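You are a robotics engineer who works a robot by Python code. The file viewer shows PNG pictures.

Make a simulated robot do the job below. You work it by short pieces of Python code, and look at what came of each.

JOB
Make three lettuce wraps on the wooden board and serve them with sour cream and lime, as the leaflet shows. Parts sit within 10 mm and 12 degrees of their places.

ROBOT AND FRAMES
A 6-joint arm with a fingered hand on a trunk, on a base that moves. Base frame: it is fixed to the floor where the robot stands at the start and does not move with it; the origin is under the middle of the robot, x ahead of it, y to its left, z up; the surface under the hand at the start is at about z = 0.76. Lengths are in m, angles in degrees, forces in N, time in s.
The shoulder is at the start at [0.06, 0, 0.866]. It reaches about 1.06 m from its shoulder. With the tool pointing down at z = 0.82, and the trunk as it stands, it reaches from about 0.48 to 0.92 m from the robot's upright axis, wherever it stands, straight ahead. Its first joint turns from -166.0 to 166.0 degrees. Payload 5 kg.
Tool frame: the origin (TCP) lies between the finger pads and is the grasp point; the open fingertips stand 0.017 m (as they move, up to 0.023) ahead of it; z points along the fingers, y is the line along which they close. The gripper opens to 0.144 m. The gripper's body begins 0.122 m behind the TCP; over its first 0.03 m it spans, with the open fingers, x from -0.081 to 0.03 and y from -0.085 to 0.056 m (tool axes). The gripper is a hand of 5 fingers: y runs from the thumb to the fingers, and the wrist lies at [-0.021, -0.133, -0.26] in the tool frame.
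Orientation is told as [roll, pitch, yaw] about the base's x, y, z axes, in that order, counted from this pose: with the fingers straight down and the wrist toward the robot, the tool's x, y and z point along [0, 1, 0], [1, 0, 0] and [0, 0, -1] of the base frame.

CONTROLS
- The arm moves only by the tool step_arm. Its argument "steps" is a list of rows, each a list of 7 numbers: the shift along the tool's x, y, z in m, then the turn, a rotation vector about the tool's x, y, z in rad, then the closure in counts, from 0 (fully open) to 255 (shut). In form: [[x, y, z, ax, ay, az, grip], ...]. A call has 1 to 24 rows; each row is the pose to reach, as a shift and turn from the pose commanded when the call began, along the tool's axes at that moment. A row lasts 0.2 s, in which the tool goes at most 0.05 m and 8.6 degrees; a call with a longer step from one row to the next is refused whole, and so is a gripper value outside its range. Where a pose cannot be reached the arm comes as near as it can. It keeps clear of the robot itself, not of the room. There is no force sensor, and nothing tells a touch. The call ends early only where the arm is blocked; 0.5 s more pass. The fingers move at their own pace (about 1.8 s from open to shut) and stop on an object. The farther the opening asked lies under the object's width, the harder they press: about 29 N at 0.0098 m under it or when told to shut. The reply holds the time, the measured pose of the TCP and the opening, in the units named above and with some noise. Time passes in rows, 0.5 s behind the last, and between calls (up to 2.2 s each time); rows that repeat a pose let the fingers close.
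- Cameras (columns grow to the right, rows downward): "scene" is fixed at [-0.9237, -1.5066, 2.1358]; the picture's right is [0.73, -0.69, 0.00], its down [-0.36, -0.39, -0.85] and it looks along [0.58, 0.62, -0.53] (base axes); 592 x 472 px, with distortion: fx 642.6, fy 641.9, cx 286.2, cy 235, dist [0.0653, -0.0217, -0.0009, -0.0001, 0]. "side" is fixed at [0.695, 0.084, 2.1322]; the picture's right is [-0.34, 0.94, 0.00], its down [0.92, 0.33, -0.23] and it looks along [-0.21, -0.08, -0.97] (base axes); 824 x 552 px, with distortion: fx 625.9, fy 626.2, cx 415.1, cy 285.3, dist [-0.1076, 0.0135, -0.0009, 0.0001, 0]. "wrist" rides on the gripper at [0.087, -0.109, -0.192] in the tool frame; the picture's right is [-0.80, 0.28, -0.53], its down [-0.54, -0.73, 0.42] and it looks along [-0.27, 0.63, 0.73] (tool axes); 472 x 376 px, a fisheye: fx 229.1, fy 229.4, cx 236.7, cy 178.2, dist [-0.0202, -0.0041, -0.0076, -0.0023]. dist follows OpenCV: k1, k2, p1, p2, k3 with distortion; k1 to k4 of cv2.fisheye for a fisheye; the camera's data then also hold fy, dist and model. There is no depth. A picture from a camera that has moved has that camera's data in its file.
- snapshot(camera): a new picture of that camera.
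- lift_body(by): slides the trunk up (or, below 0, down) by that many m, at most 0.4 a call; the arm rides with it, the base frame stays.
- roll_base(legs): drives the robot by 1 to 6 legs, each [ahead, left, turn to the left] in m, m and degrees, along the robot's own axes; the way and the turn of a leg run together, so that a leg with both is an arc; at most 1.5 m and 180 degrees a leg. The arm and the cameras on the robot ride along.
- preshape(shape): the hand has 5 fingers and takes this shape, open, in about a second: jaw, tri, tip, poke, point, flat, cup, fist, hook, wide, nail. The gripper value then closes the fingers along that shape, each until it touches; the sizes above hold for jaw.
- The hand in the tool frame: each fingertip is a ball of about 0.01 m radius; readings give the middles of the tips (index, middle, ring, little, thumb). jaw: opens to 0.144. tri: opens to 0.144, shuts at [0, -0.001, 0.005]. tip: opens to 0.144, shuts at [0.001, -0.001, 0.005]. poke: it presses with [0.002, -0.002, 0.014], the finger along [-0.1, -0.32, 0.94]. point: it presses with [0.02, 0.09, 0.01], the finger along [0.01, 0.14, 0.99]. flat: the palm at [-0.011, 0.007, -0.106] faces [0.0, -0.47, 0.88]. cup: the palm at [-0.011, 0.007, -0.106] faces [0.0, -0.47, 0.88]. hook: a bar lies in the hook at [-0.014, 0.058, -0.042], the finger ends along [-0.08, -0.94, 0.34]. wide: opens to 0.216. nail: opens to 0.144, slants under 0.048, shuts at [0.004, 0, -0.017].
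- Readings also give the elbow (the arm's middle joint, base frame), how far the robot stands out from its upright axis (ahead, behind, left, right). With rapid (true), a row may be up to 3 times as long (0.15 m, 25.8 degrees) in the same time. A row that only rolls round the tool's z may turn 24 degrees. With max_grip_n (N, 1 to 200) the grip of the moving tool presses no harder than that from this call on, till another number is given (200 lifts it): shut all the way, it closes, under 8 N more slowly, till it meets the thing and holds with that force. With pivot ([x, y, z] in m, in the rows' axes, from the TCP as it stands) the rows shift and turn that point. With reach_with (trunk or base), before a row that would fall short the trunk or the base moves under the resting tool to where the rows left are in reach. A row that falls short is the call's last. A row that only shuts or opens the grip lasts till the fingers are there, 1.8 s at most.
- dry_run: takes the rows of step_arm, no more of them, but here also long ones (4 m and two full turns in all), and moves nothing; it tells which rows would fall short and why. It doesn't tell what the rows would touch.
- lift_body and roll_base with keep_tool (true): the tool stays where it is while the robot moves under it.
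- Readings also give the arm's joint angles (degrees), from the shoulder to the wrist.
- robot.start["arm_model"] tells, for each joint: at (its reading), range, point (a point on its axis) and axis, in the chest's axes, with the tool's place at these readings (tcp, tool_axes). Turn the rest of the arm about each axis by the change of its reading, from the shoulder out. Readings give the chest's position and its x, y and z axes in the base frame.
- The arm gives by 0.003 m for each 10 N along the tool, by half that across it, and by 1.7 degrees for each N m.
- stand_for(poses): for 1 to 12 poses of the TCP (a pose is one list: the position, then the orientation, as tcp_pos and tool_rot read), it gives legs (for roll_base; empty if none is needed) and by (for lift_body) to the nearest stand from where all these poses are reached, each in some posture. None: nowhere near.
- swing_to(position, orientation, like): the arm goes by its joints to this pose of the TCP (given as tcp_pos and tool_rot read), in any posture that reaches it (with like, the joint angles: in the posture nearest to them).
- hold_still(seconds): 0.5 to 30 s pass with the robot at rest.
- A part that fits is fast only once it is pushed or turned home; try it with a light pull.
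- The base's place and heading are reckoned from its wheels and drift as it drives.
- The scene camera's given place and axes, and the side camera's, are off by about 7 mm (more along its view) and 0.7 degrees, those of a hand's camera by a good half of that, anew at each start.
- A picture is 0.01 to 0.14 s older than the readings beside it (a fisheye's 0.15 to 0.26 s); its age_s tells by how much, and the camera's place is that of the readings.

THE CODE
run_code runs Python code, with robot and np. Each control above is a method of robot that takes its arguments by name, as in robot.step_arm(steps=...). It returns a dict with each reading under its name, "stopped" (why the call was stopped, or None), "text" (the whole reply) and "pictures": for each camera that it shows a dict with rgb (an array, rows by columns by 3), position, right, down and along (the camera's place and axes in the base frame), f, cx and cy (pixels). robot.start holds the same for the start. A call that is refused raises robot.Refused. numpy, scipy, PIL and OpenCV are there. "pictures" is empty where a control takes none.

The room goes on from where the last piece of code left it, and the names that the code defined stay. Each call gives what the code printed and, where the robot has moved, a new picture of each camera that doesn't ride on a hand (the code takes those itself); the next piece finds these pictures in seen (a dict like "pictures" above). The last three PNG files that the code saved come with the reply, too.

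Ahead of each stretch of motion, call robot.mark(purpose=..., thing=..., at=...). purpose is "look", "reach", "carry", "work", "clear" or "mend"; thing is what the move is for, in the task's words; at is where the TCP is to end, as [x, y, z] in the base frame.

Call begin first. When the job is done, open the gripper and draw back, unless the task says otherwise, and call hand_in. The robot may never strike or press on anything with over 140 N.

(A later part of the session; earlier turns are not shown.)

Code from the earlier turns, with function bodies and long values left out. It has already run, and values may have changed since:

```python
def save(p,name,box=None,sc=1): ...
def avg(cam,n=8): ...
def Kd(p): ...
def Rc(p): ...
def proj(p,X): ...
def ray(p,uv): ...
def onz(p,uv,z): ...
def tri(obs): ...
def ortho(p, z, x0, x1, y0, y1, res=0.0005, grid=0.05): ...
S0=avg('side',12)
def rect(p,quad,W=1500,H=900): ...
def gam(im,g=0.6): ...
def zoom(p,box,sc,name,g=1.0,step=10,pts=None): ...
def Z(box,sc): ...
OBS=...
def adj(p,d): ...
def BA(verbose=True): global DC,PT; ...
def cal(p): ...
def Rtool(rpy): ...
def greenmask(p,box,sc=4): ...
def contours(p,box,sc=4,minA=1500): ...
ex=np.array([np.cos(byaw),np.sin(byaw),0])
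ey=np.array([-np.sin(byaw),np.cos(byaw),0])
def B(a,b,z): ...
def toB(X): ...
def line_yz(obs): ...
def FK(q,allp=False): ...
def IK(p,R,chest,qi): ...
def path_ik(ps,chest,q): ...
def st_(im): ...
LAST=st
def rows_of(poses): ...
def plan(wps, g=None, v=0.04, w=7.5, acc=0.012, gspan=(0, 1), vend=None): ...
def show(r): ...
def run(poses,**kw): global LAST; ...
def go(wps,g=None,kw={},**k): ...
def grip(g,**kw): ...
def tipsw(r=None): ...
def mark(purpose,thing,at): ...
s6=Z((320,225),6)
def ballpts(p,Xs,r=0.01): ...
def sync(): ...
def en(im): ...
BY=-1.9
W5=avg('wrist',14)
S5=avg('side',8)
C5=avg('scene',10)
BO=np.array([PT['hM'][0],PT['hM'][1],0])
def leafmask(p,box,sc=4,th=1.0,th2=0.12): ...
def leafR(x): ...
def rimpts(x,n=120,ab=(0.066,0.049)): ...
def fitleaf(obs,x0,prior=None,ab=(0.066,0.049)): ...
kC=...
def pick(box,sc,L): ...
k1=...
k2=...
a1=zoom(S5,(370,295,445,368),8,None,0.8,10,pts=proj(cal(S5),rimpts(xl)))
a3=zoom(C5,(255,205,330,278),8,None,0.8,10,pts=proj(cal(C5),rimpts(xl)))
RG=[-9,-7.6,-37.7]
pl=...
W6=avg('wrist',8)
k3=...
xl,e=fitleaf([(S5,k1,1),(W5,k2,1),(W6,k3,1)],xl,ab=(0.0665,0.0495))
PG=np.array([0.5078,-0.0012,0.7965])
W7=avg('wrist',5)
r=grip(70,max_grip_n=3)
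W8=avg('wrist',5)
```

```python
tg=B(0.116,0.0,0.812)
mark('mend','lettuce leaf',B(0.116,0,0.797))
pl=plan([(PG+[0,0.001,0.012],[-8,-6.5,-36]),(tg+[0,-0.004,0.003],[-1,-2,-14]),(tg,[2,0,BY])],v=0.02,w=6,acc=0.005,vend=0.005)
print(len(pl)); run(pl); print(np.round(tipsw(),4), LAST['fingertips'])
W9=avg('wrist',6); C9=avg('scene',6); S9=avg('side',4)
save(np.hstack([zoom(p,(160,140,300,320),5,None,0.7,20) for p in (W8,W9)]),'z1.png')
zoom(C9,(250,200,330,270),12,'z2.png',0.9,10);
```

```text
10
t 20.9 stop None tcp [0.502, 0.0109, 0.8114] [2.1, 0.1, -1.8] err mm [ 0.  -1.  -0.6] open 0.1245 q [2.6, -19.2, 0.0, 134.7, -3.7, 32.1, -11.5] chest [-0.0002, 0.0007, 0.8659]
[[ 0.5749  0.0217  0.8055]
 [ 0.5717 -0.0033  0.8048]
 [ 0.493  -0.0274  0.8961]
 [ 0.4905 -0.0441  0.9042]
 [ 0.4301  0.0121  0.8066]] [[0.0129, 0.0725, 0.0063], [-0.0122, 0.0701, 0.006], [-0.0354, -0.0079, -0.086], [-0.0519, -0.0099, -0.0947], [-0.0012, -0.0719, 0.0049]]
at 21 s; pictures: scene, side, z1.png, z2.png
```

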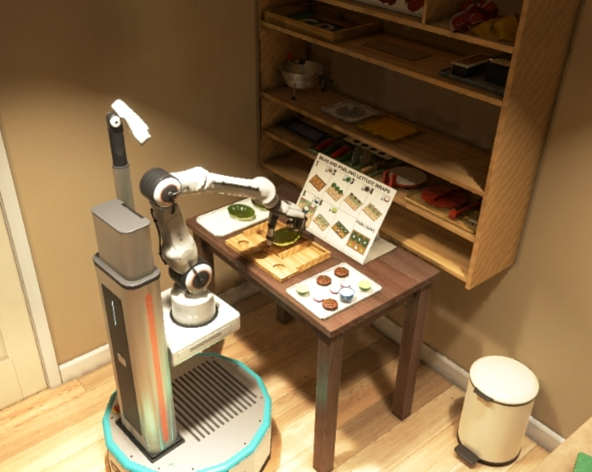

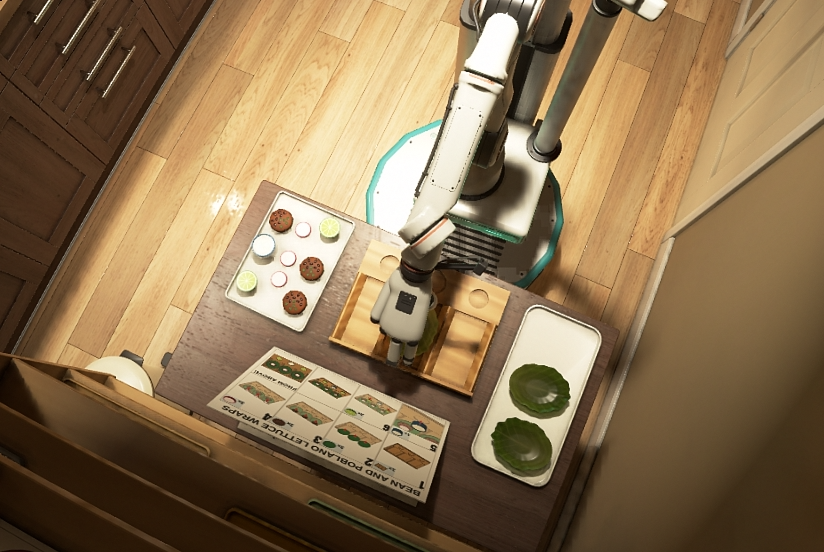

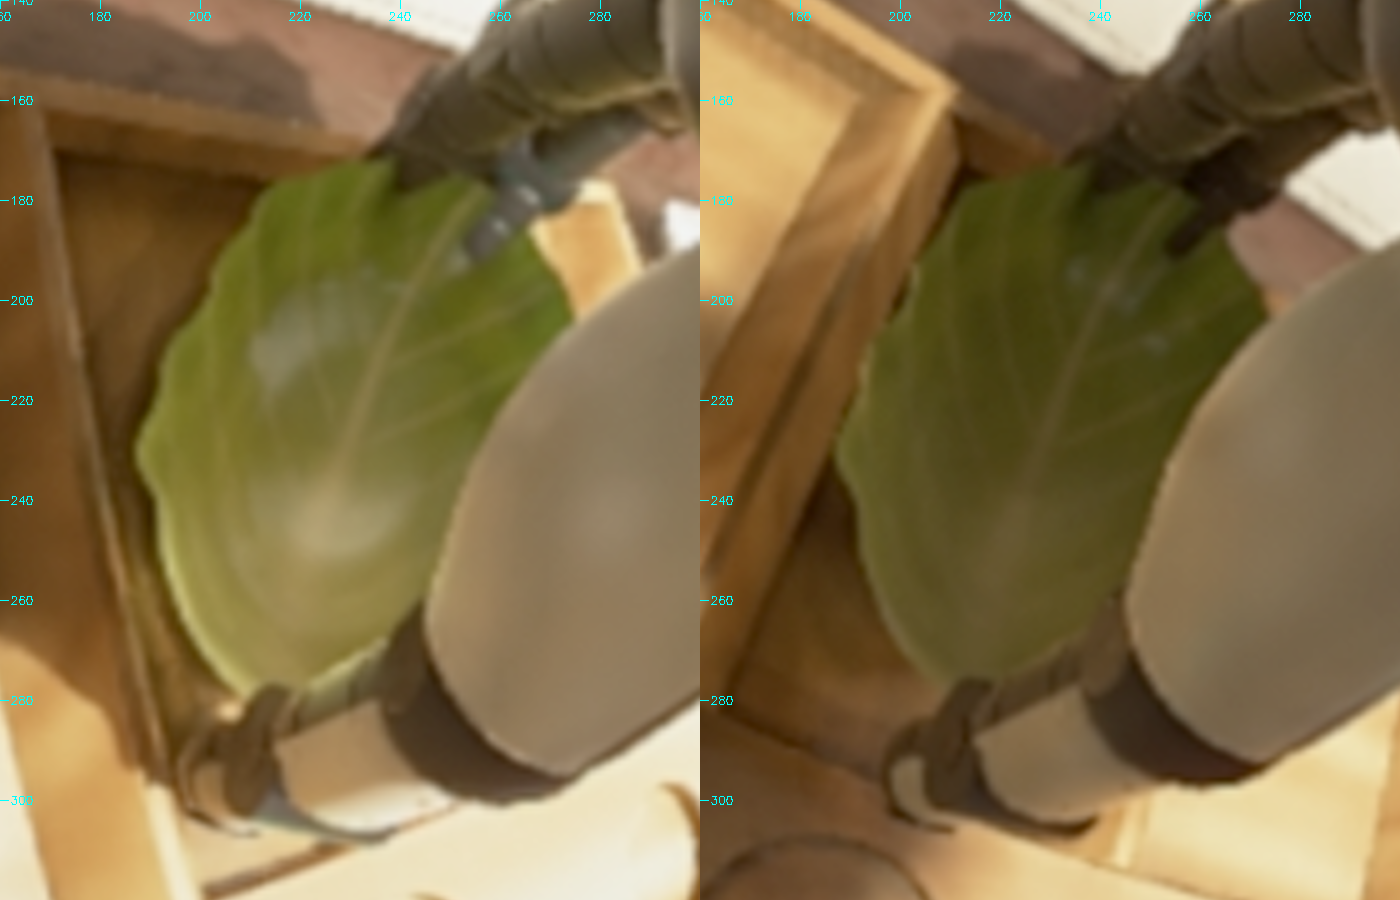

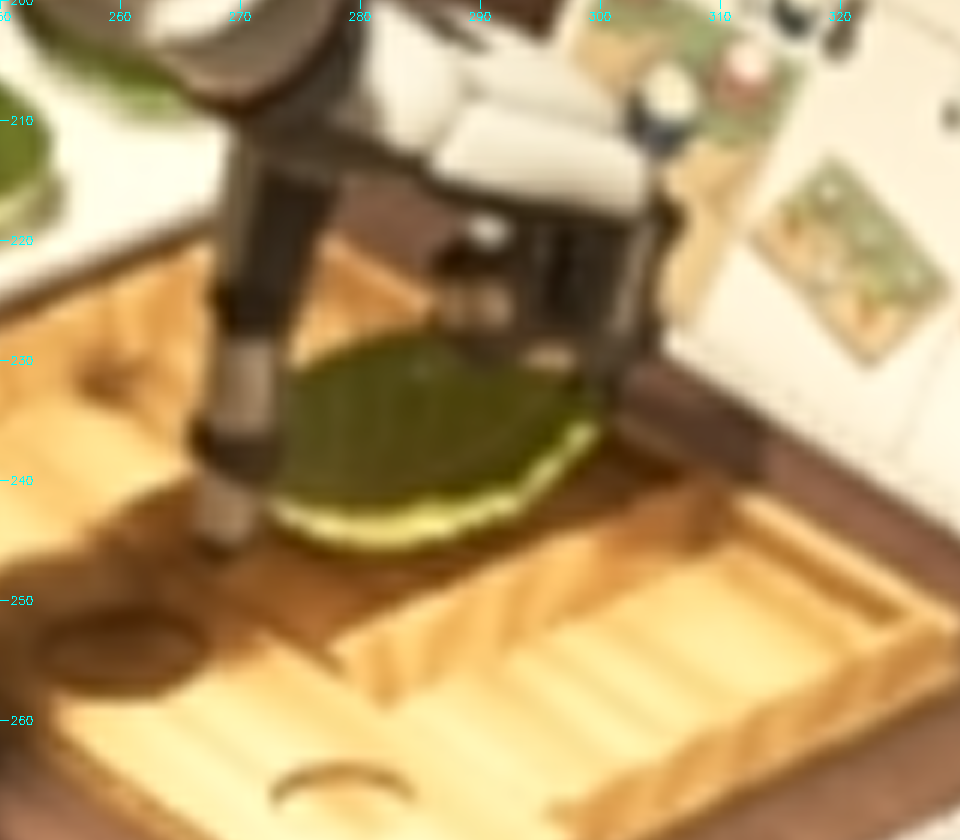

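```python
k4=pick((160,140),5,[(835-700,440),(858-700,400),(868-700,330),(897-700,295),(920-700,245),(960-700,188),(1020-700,172),(1075-700,165),(1185-700,188),(1240-700,255),(1268-700,310),(858-700,520),(868-700,580),(900-700,640),(940-700,680)])
k5=pick((250,200),12,[(292,375),(340,345),(400,330),(285,500),(350,505),(430,500),(500,485),(545,450),(585,418)])
x0=np.array([0.507,0.011,0.812,-2,-2,-2.])
xh,e=fitleaf([(W9,k4,1),(C9,k5,1)],x0,ab=(0.0665,0.0495)); print(np.round(xh,4).tolist(),e,np.round(toB(xh[:3]),4)); print(np.round(rimpts(xh,4),4))
a1=zoom(S9,(380,290,460,370),8,None,0.7,10,pts=proj(cal(S9),rimpts(xh)));a3=zoom(C9,(250,195,330,275),8,None,0.8,10,pts=proj(cal(C9),rimpts(xh)))
save(np.hstack([a1,a3]),'z1.png'); zoom(W9,(160,140,300,320),5,'z2.png',0.5,10,pts=proj(cal(W9),rimpts(xh)));
```

```text
[0.5048, 0.0106, 0.8179, -3.1401, 0.0498, 2.0262] 2.476773530099316 [ 0.1189 -0.0012  0.8179]
[[ 0.5708  0.0129  0.8178]
 [ 0.5031  0.0595  0.8152]
 [ 0.4389  0.0083  0.8179]
 [ 0.5066 -0.0383  0.8205]]
at 21 s; pictures: z1.png, z2.png
```

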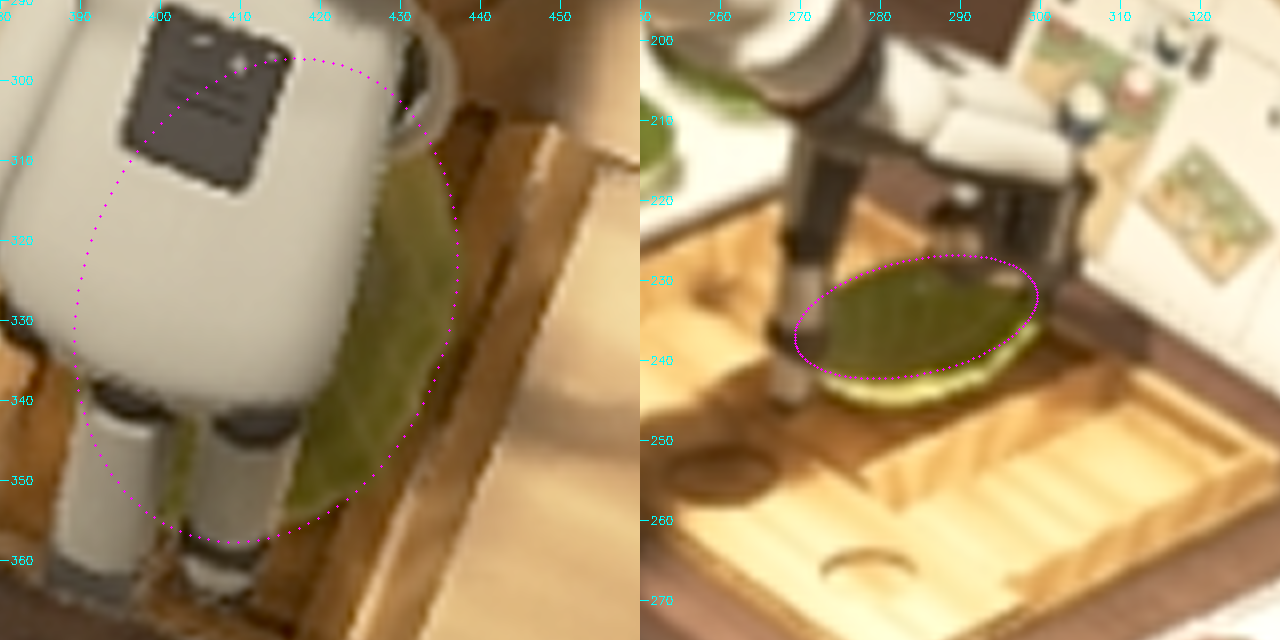

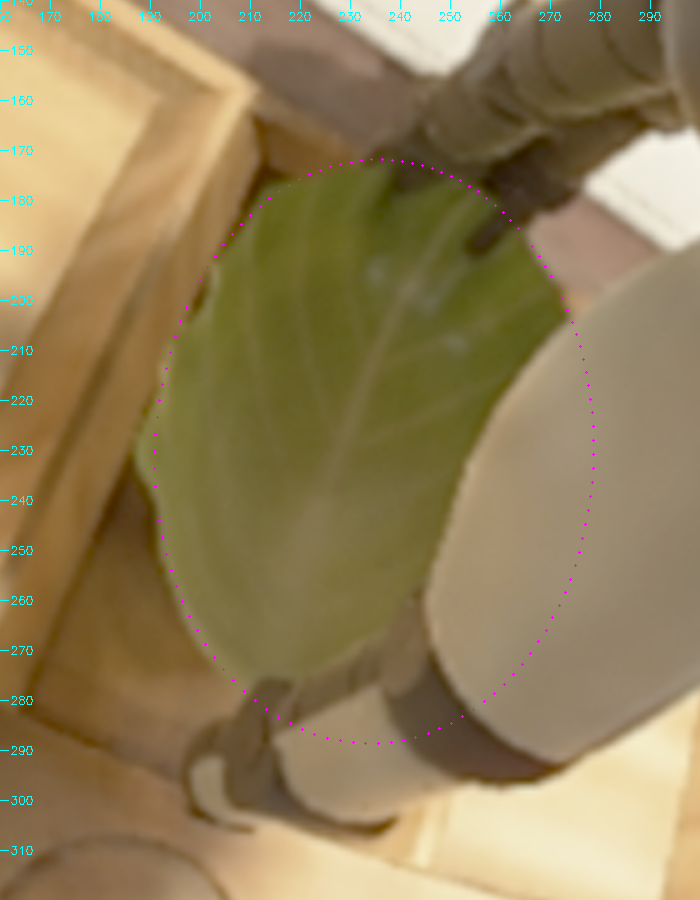

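```python
sync()
tg=B(0.1165,0.001,0.7955); RP=[4,-2,-4.5]
mark('mend','lettuce leaf',tg)
go([(tg,RP)],v=0.01,acc=0.005,vend=0.003); print(np.round(toB(tipsw()),4))
mark('clear','lettuce leaf',tg+[0,0,0.05])
grip(10); print(np.round(toB(tipsw()),4))
W10=avg('wrist',4)
go([(tg+[0,0,0.05],[2,-1,-3])],v=0.025,acc=0.006,vend=0.012)
W11=avg('wrist',6); C11=avg('scene',6)
save(np.hstack([zoom(p,(150,140,290,320),5,None,0.7,20) for p in (W10,W11)]),'z1.png')
zoom(C11,(250,200,330,270),12,'z2.png',0.9,10);
```

```text
t 22.0 stop None tcp [0.5031, 0.0142, 0.7974] [4.1, -1.7, -4.2] err mm [0.6 1.3 1.9] open 0.1245 q [3.0, -19.4, 0.0, 137.8, -0.2, 26.5, -9.3] chest [-0.0004, 0.0007, 0.8659]
[[ 0.1901  0.0127  0.7942]
 [ 0.1868 -0.0122  0.7926]
 [ 0.105  -0.0387  0.8804]
 [ 0.1021 -0.0556  0.8878]
 [ 0.0453  0.0044  0.7903]]
t 23.7 stop None tcp [0.501, 0.0152, 0.7967] [4.1, -1.6, -4.2] err mm [-1.5  2.3  1.2] open 0.1367 q [3.0, -19.5, 0.0, 138.1, -0.2, 26.3, -9.2] chest [-0.0006, 0.0008, 0.8659]
[[ 0.1928  0.0132  0.7936]
 [ 0.1953 -0.011   0.7925]
 [ 0.1013 -0.0363  0.8729]
 [ 0.0985 -0.053   0.8814]
 [ 0.0343  0.007   0.7914]]
t 25.3 stop None tcp [0.503, 0.0133, 0.8457] [2.2, -0.9, -3.1] err mm [0.5 0.4 0.2] open 0.1369 q [2.0, -21.7, 0.0, 132.0, -7.3, 36.8, -9.1] chest [-0.0003, 0.0007, 0.8659]
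at 25 s; pictures: scene, side, z1.png, z2.png
```

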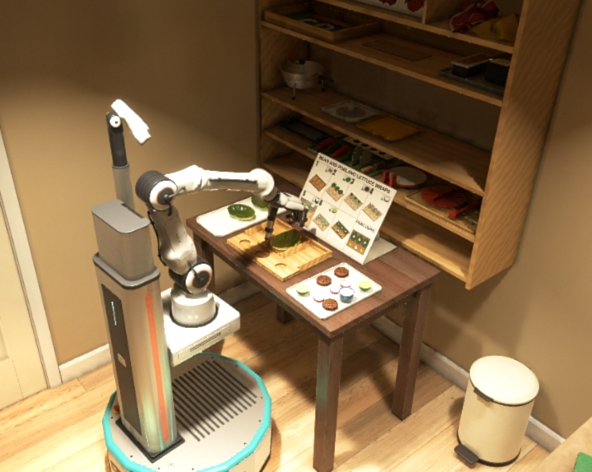

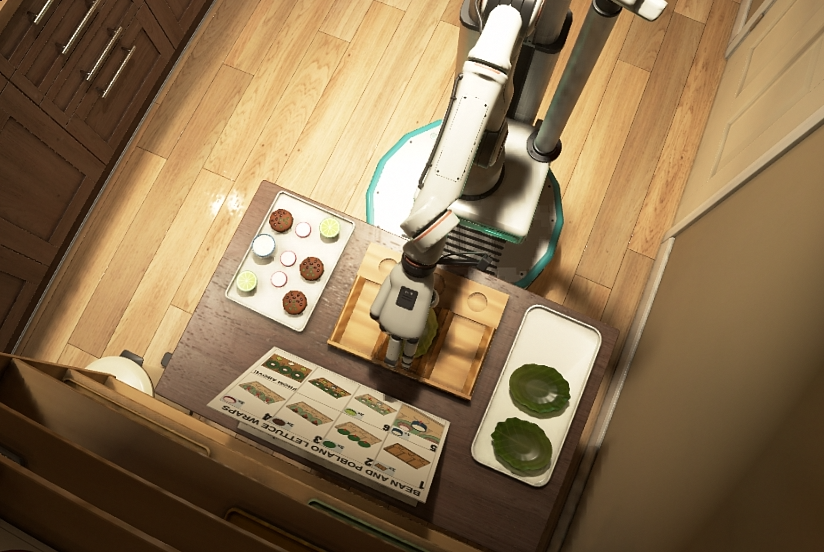

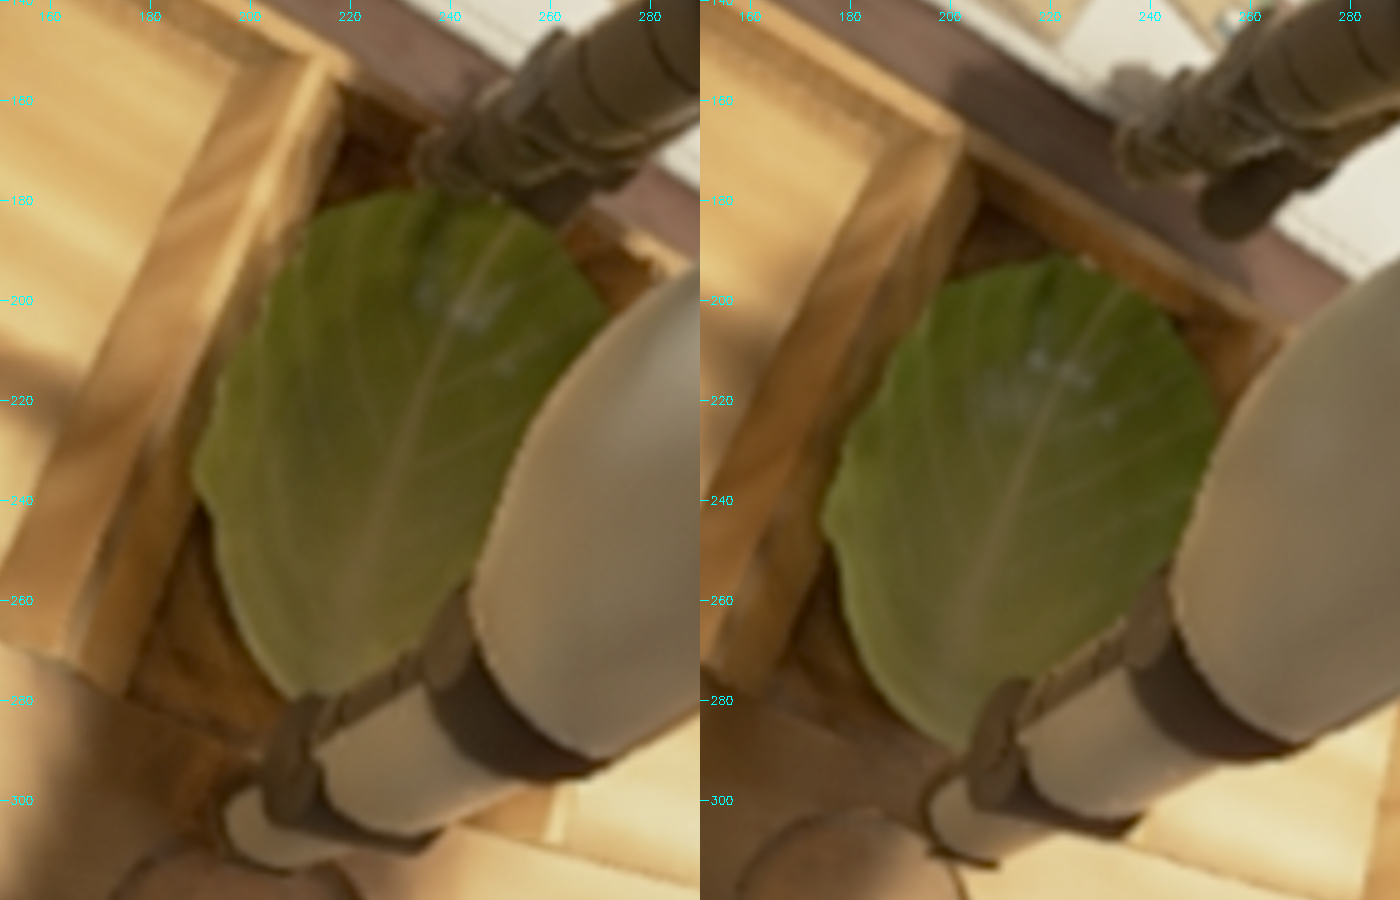

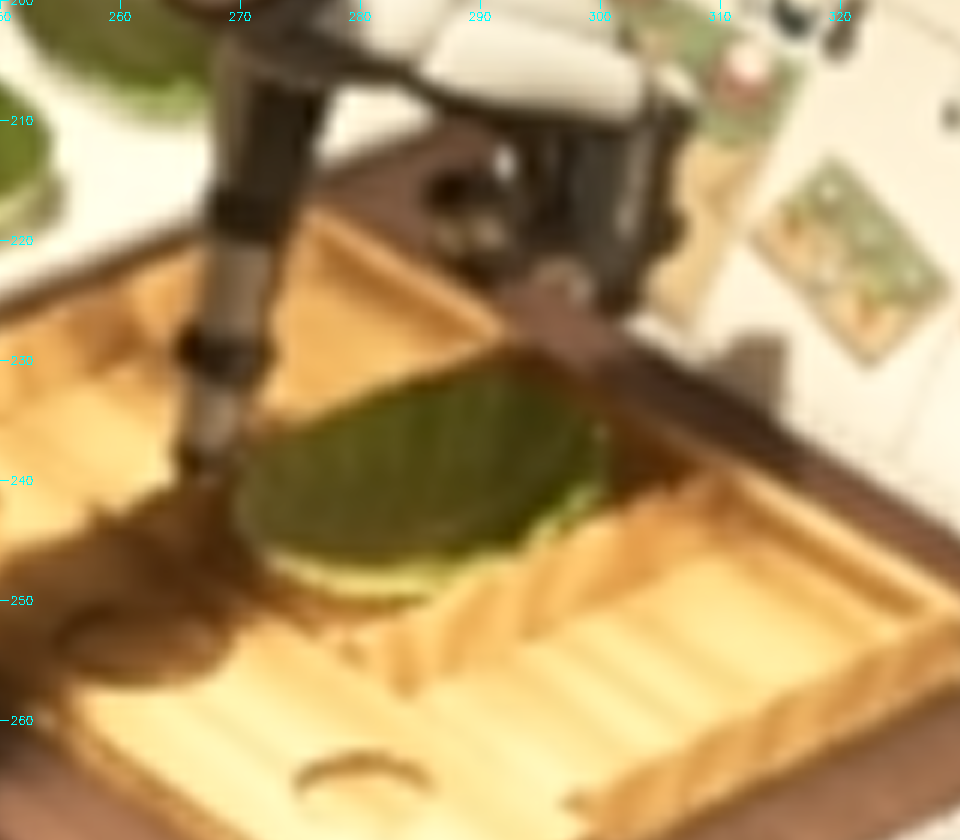

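```python
S11=avg('side',6)
zoom(S11,(320,225,520,405),6,'z3.png',0.9,10);
ims=[ortho(cal(W9),0.792,0.42,0.6,-0.06,0.09,0.0004),ortho(cal(W10),0.773,0.42,0.6,-0.06,0.09,0.0004),ortho(cal(W11),0.773,0.42,0.6,-0.06,0.09,0.0004),ortho(cal(W11),0.798,0.42,0.6,-0.06,0.09,0.0004)]
save(gam(np.hstack(ims),0.55),'z2.png')
```

```text
at 25 s; pictures: z3.png, z2.png
```

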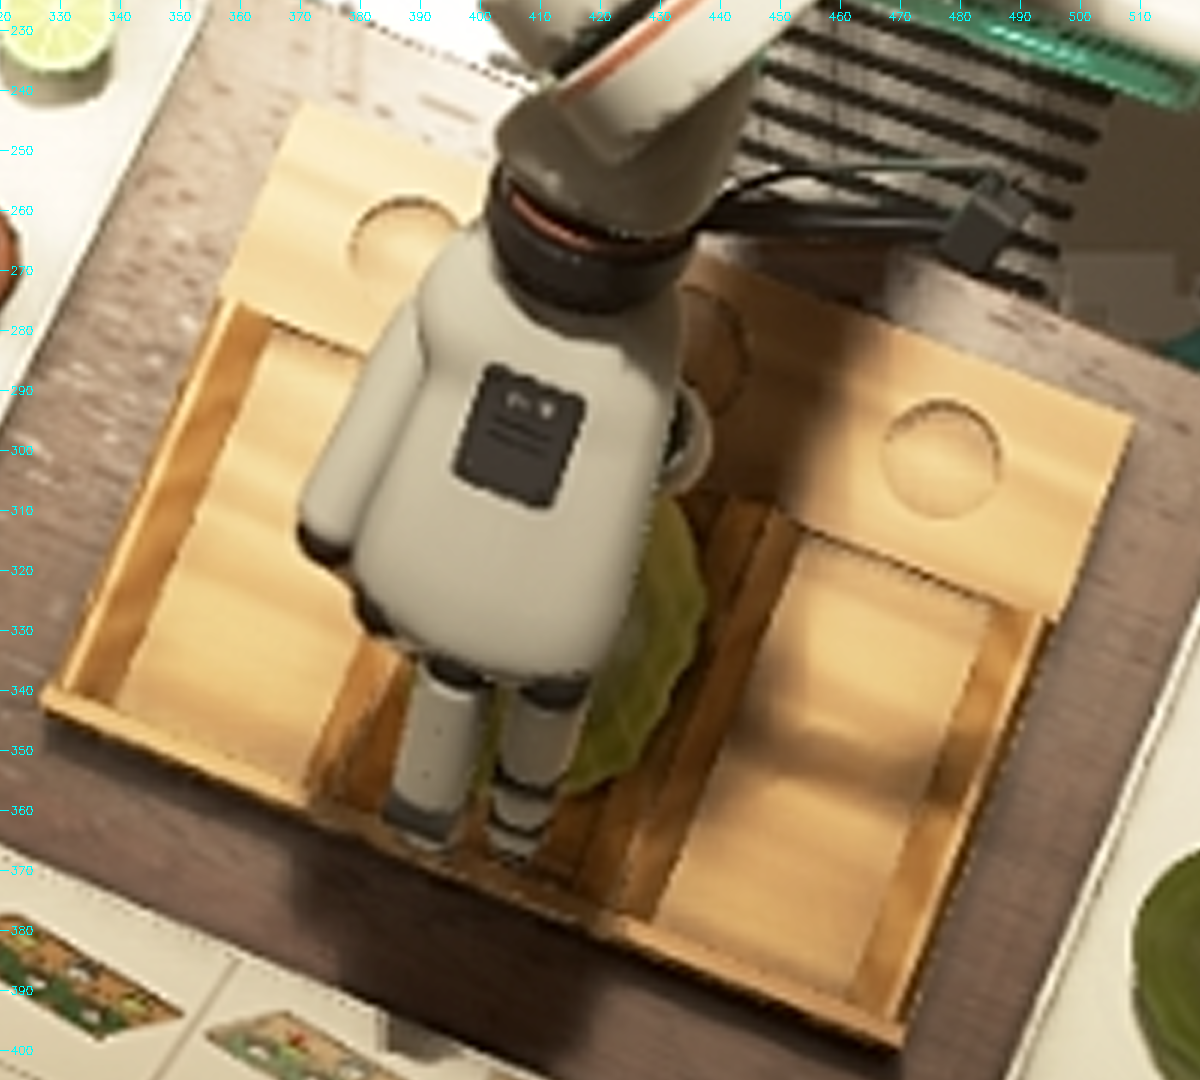

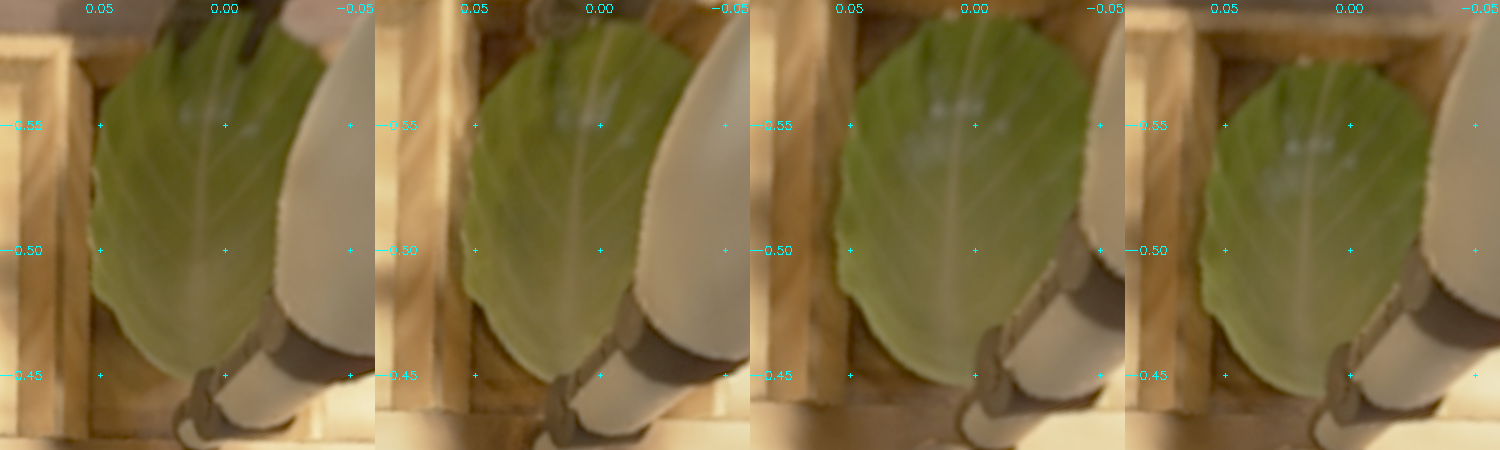

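```python
def boardpose(p,obs):
    # obs: {name: uv}; shift and turn against the first side picture
    ref={'bFR':OBS['bFR']['S'],'bFL':OBS['bFL']['S'],'hL':OBS['hL']['S'],'hR':OBS['hR']['S'],'hM':OBS['hM']['S'],'bNR':s6(310,81)}
    A=np.array([onz(cal(S0),ref[n],PT[n][2])[0,:2] for n in obs]); Bq=np.array([onz(cal(p),obs[n],PT[n][2])[0,:2] for n in obs])
    ca,cb=A.mean(0),Bq.mean(0); a_,b_=A-ca,Bq-cb; th=np.arctan2(np.sum(a_[:,0]*b_[:,1]-a_[:,1]*b_[:,0]),np.sum(a_*b_))
    R=np.array([[np.cos(th),-np.sin(th)],[np.sin(th),np.cos(th)]]); return cb+R@(PT['hM'][:2]-ca),np.degrees(th)-1.9
def setboard(o,y):
    global BO,ex,ey,BY
    BO=np.array([o[0],o[1],0]); BY=y; t=np.radians(y); ex=np.array([np.cos(t),np.sin(t),0]); ey=np.array([-np.sin(t),np.cos(t),0])
o,y=boardpose(S11,{'bFR':s6(41,706),'bFL':s6(902,1049),'hL':s6(942,459),'hR':s6(408,257),'bNR':s6(302,101)}); print(o,y); setboard(o,y)
k6=pick((150,140),5,[(820-700,518),(845-700,440),(885-700,380),(905-700,335),(935-700,290),(1000-700,267),(1055-700,257),(1110-700,272),(1165-700,315),(1205-700,380),(843-700,580),(855-700,640),(890-700,700),(950-700,748)])
k7=pick((250,200),12,[(232,500),(250,455),(330,415),(420,380),(510,352),(570,365),(603,420),(585,480),(520,530),(450,560),(370,568),(290,555)])
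k8=pick((320,225),6,[(672,505),(698,560),(706,610),(693,665),(665,715),(630,770),(580,792)])
xh,e=fitleaf([(W11,k6,1),(C11,k7,0.5),(S11,k8,0.7)],np.array([0.508,0.011,0.798,0,0,-2.]),prior=np.array([0,0,0,1,1,0.3]),ab=(0.0665,0.0495)); print(np.round(xh,4).tolist(),e,np.round(toB(xh[:3]),4))
a1=zoom(S11,(380,290,460,370),8,None,0.7,10,pts=proj(cal(S11),rimpts(xh)));a3=zoom(C11,(250,195,330,275),8,None,0.8,10,pts=proj(cal(C11),rimpts(xh)))
save(np.hstack([a1,a3]),'z1.png'); zoom(W11,(150,140,290,320),5,'z2.png',0.5,10,pts=proj(cal(W11),rimpts(xh)));
```

```text
[0.394198   0.01551227] -1.8150387678825524
[0.5081, 0.0103, 0.798, 0.1655, -2.9197, -1.3147] 2.4566230311277812 [ 0.114  -0.0016  0.798 ]
at 25 s; pictures: z1.png, z2.png
```

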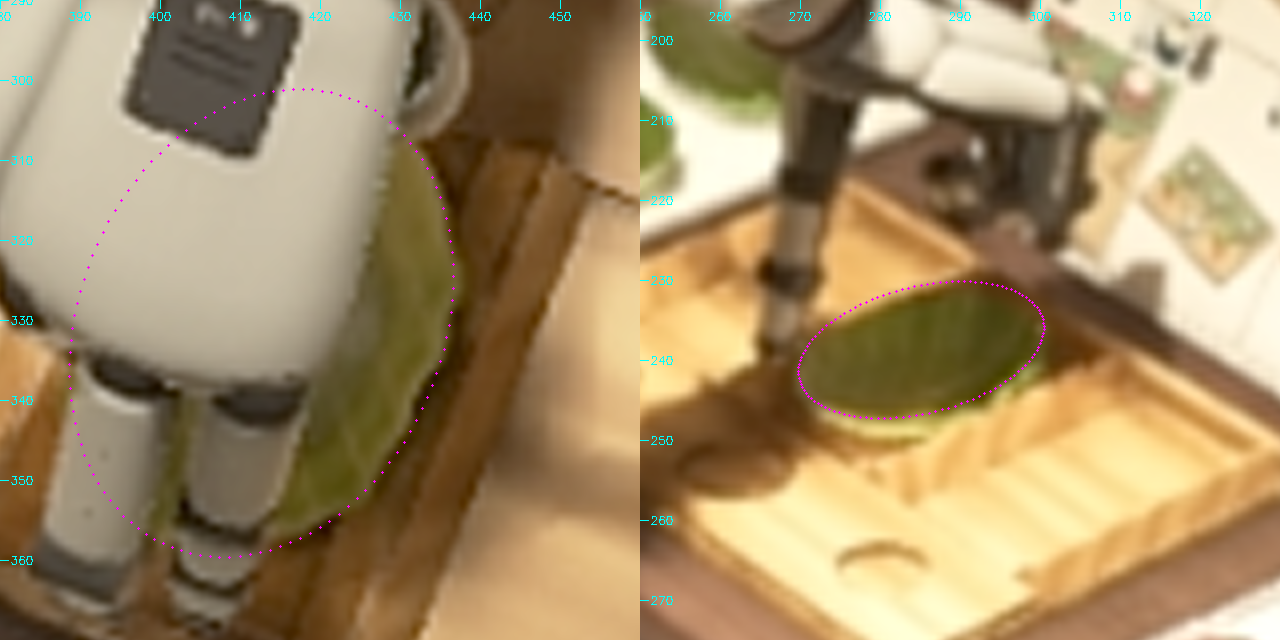

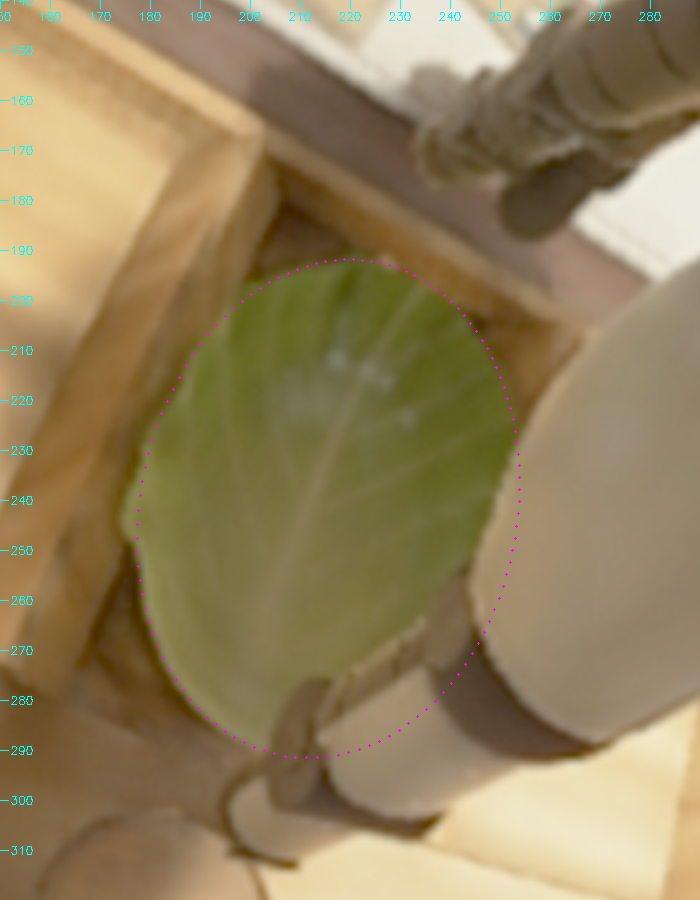

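```python
sync()
RN=[0,-5,BY]
mark('mend','lettuce leaf',B(0.1245,-0.0015,0.8025))
pl=plan([(B(0.1115,-0.0015,0.815),RN),(B(0.1115,-0.0015,0.8035),RN),(B(0.116,-0.0015,0.8025),RN),(B(0.1245,-0.0015,0.8025),RN)],v=0.012,acc=0.005,vend=0.0015)
run(pl); print(np.round(toB(tipsw()),4))
W12=avg('wrist',5)
save(gam(np.hstack([ortho(cal(W11),0.798,0.42,0.61,-0.06,0.09,0.0004),ortho(cal(W12),0.798,0.42,0.61,-0.06,0.09,0.0004),ortho(cal(S0),0.787,0.46,0.65,0.22,0.39,0.0004)]),0.55),'z2.png')
save(gam(ortho(cal(S11),0.787,0.46,0.74,0.19,0.42,0.0003),0.6),'z1.png')
```

```text
t 27.6 stop None tcp [0.5189, 0.011, 0.8023] [0.1, -5.0, -1.8] err mm [ 0.3  0.9 -0.2] open 0.1369 q [1.2, -18.5, 0.0, 137.4, -6.3, 22.1, -4.5] chest [-0.0002, 0.0007, 0.8659]
[[ 2.047e-01  1.230e-02  8.047e-01]
 [ 2.038e-01 -1.290e-02  8.034e-01]
 [ 1.074e-01 -3.550e-02  8.789e-01]
 [ 1.053e-01 -5.140e-02  8.897e-01]
 [ 4.550e-02 -5.000e-04  7.913e-01]]
at 28 s; pictures: scene, side, z2.png, z1.png
```

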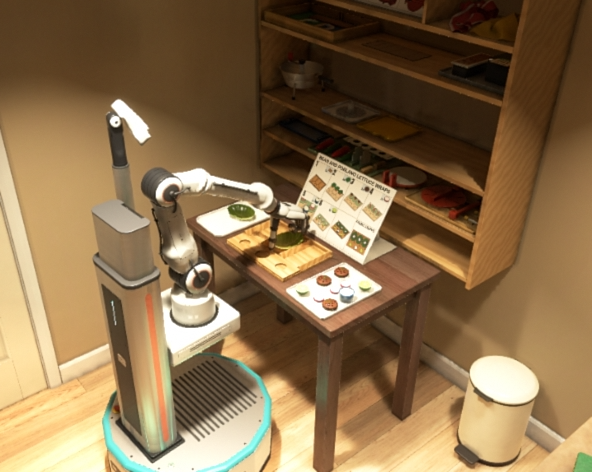

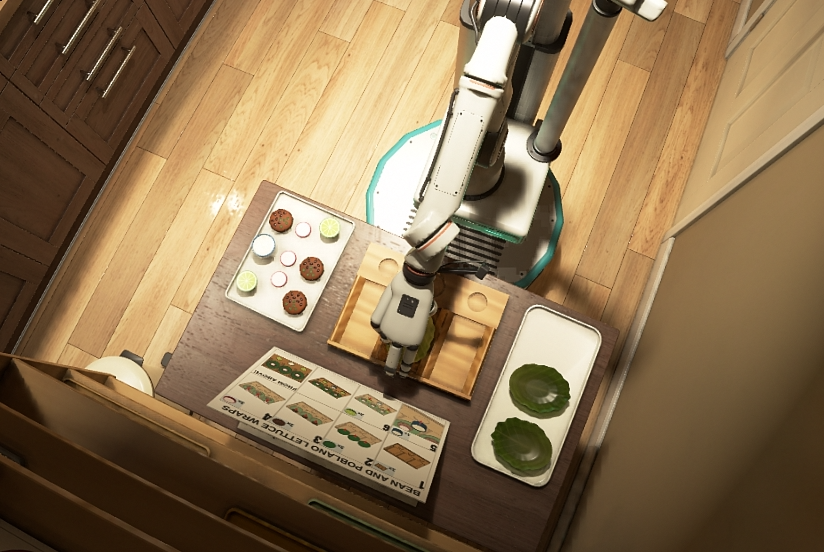

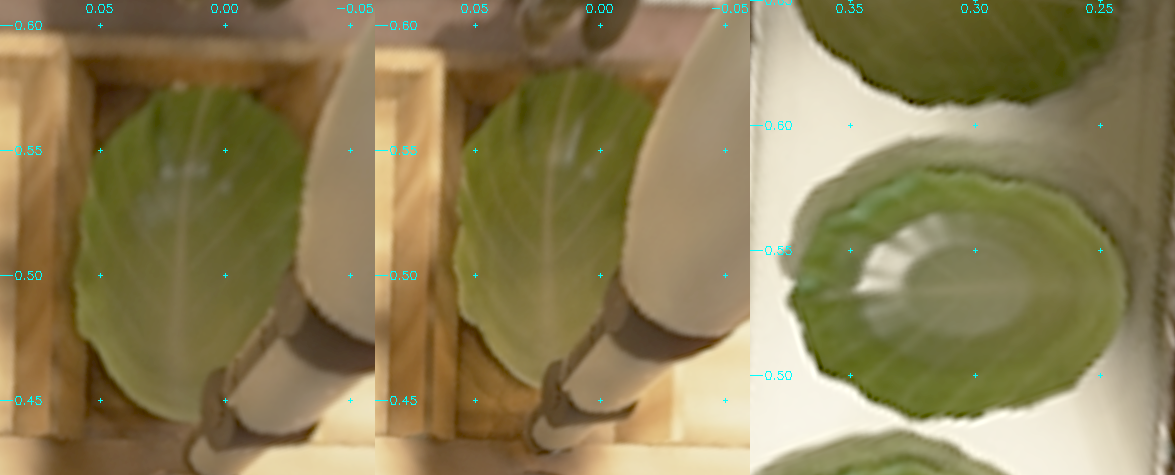

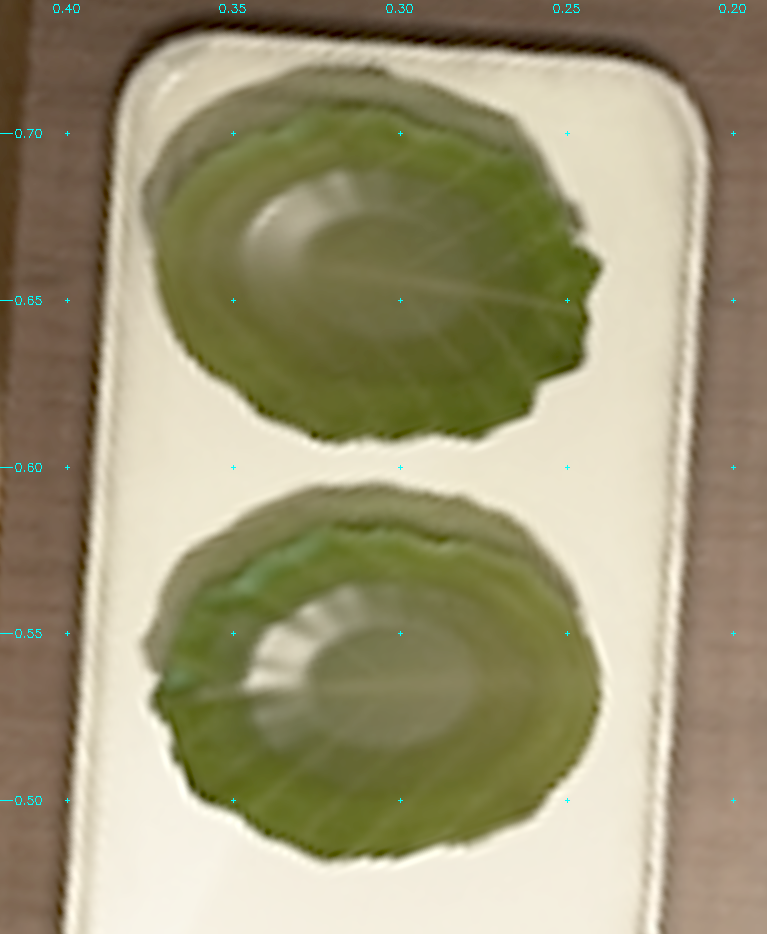

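```python
sync()
P2=np.array([0.5322,0.3080,0.788]); R2=[0,0,92.3]
mark('reach','lettuce leaf',P2-[0,0,0.005])
pl=plan([(B(0.120,0,0.83),[0,-4,BY+2]),((0.52,0.12,0.865),[0,-2,35]),((0.531,0.28,0.85),[0,0,85]),(P2+[0,0,0.03],R2)],v=0.04,w=7.5,acc=0.01,vend=0.007)
print(len(pl),robot.dry_run(steps=rows_of(pl))['text'])
run(pl); print(np.round(tipsw(),4))
W13=avg('wrist',8); S13=avg('side',6)
save(gam(np.hstack([ortho(cal(p),0.787,0.46,0.74,0.19,0.42,0.0004) for p in (S11,W13)]),0.6),'z1.png')
save(gam(np.hstack([ortho(cal(W13),0.774,0.46,0.74,0.19,0.42,0.0004),ortho(cal(S11),0.774,0.46,0.74,0.19,0.42,0.0004)]),0.9),'z3.png')
save(gam(ortho(cal(S13),0.798,0.35,0.62,-0.17,0.2,0.0004),0.9),'z2.png')
```

```text
18 every row is in reach
fingertips at the last pose, as now bent (base frame): [[0.515, 0.386, 0.812], [0.54, 0.387, 0.811], [0.566, 0.299, 0.896], [0.582, 0.298, 0.906], [0.534, 0.228, 0.814]]
t 32.3 stop None tcp [0.531, 0.3079, 0.8191] [0.0, 0.5, 92.3] err mm [-1.2 -0.1  1.1] open 0.1363 q [-19.5, 15.3, 0.0, 96.5, 19.5, 73.5, -110.5] chest [0.0016, 0.0014, 0.8661]
[[0.515  0.3871 0.8138]
 [0.5402 0.3871 0.8126]
 [0.5662 0.2994 0.8971]
 [0.5821 0.2989 0.9081]
 [0.5341 0.228  0.8157]]
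at 32 s; pictures: scene, side, z1.png, z3.png, z2.png
```

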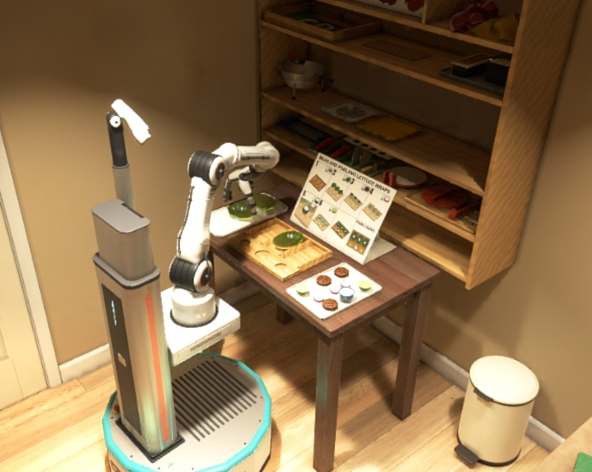

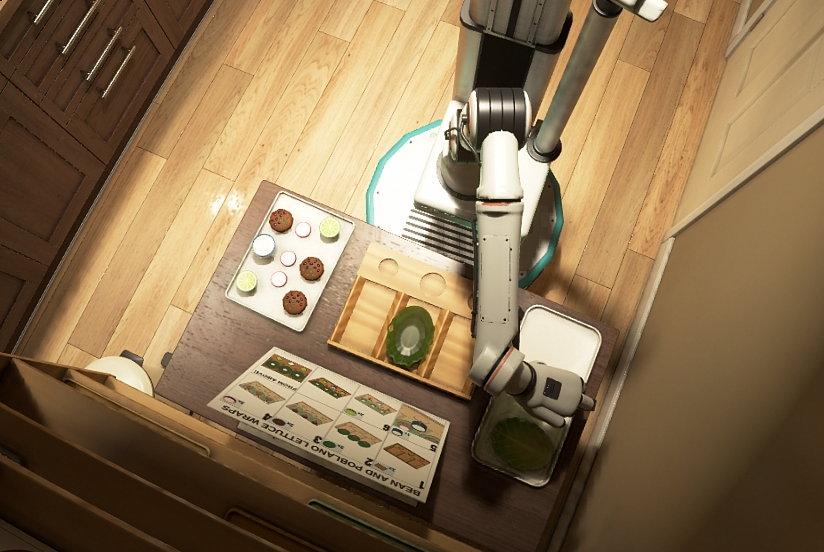

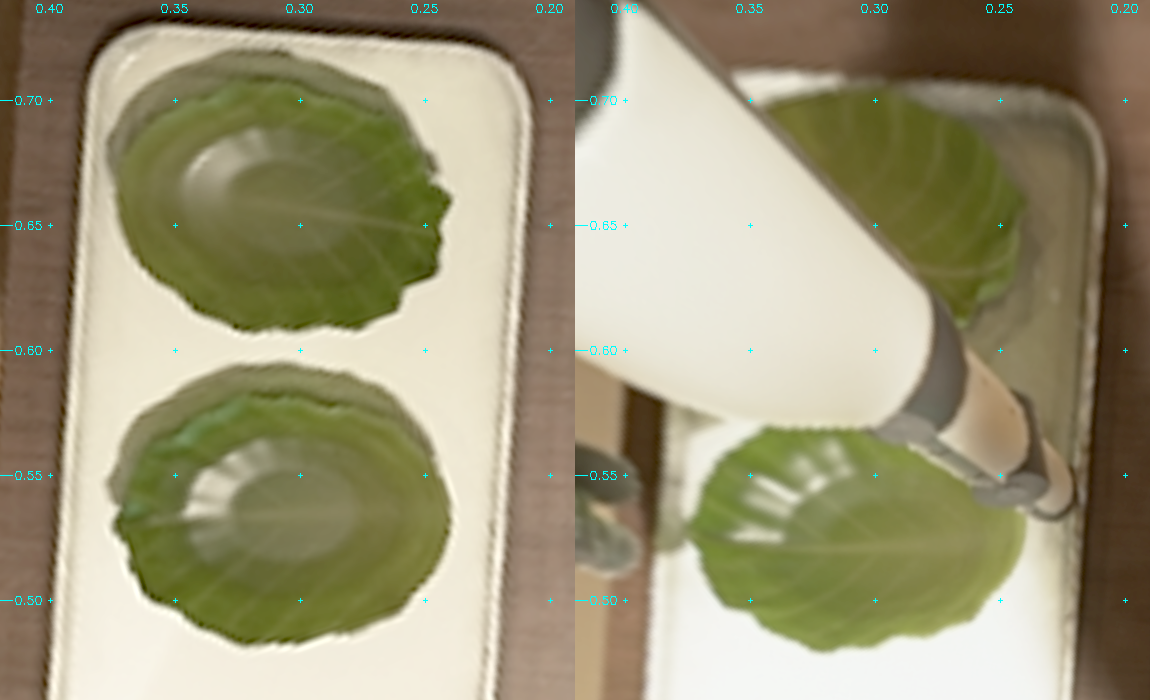

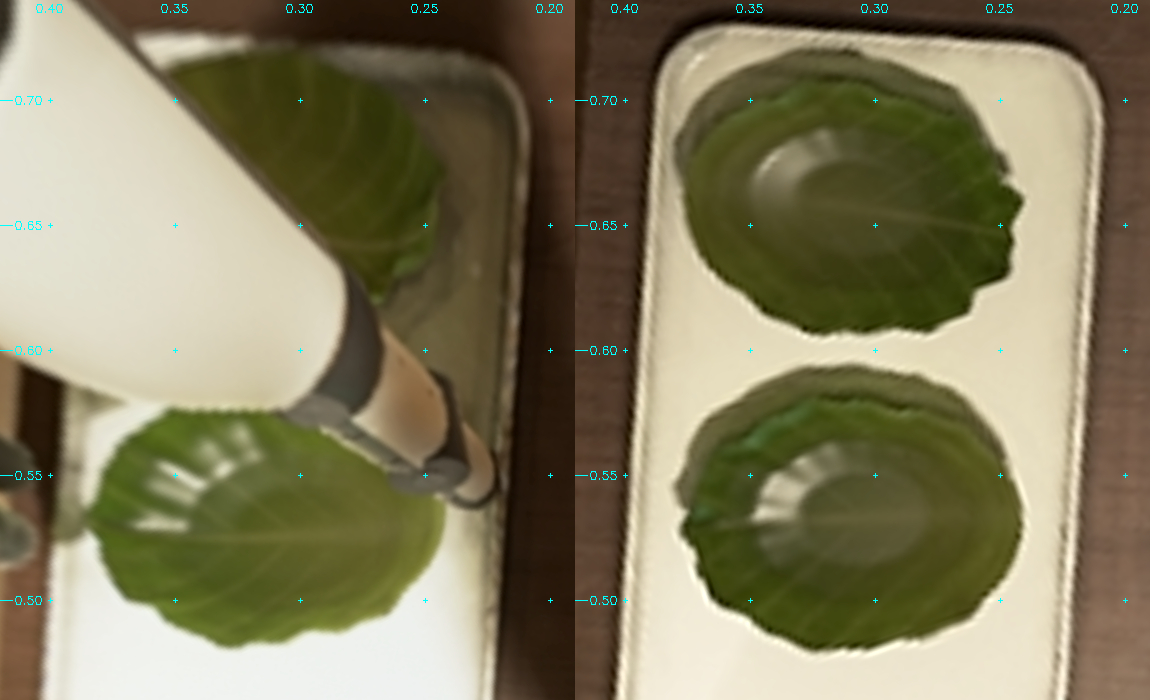

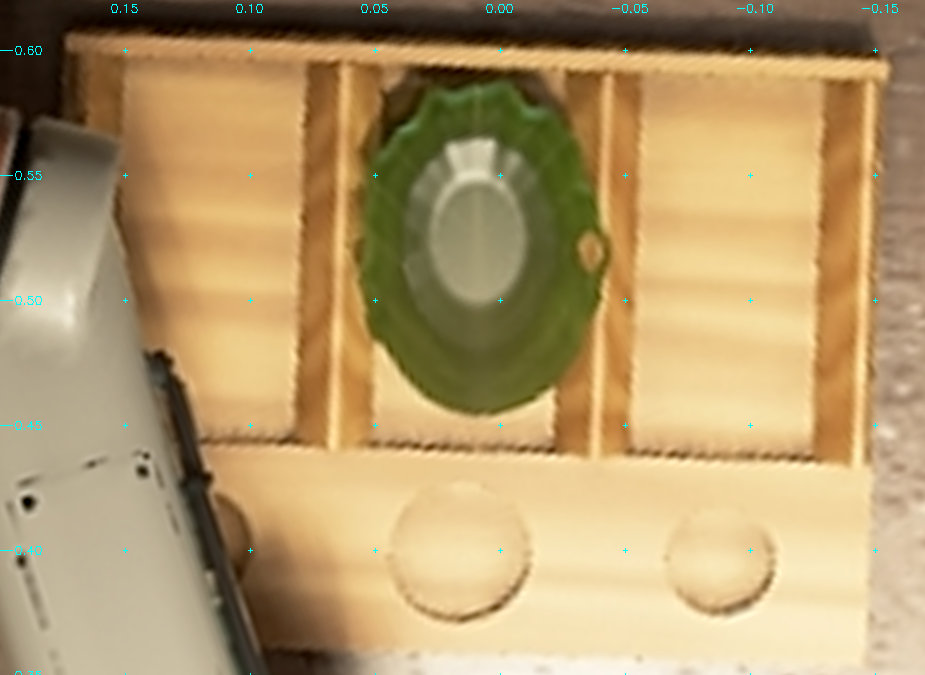

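```python
sync()
P2=np.array([0.5314,0.3078,0.7875]); R2=[0,0.5,92.3]
pl=plan([(P2,R2)],v=0.015,acc=0.006,vend=0.005)
pl+=[(P2-[0,0,0.001],R2,22),(P2-[0,0,0.003],R2,22),(P2-[0,0,0.0055],R2,22),(P2-[0,0,0.0055],R2,70)]
run(pl,max_grip_n=3); print(np.round(tipsw(),4),LAST['fingertips'])
W14=avg('wrist',5)
save(np.hstack([zoom(p,(160,140,300,320),5,None,0.7,20) for p in (W9,W14)]),'z1.png')
```

```text
t 34.4 stop None tcp [0.5322, 0.3083, 0.7853] [0.1, 0.7, 92.2] err mm [0.8 0.5 3.3] open 0.1362 q [-19.8, 17.3, 0.0, 98.7, 22.0, 69.4, -111.8] chest [0.0012, 0.0012, 0.8662]
[[0.5159 0.3843 0.7784]
 [0.541  0.3853 0.7783]
 [0.5687 0.3018 0.8721]
 [0.5842 0.3011 0.8792]
 [0.5352 0.2299 0.7823]] [[0.0134, 0.0767, 0.006], [-0.0118, 0.0767, 0.006], [-0.0361, -0.009, -0.0868], [-0.0515, -0.0103, -0.0939], [0.0, -0.0784, 0.004]]
at 34 s; pictures: scene, side, z1.png
```

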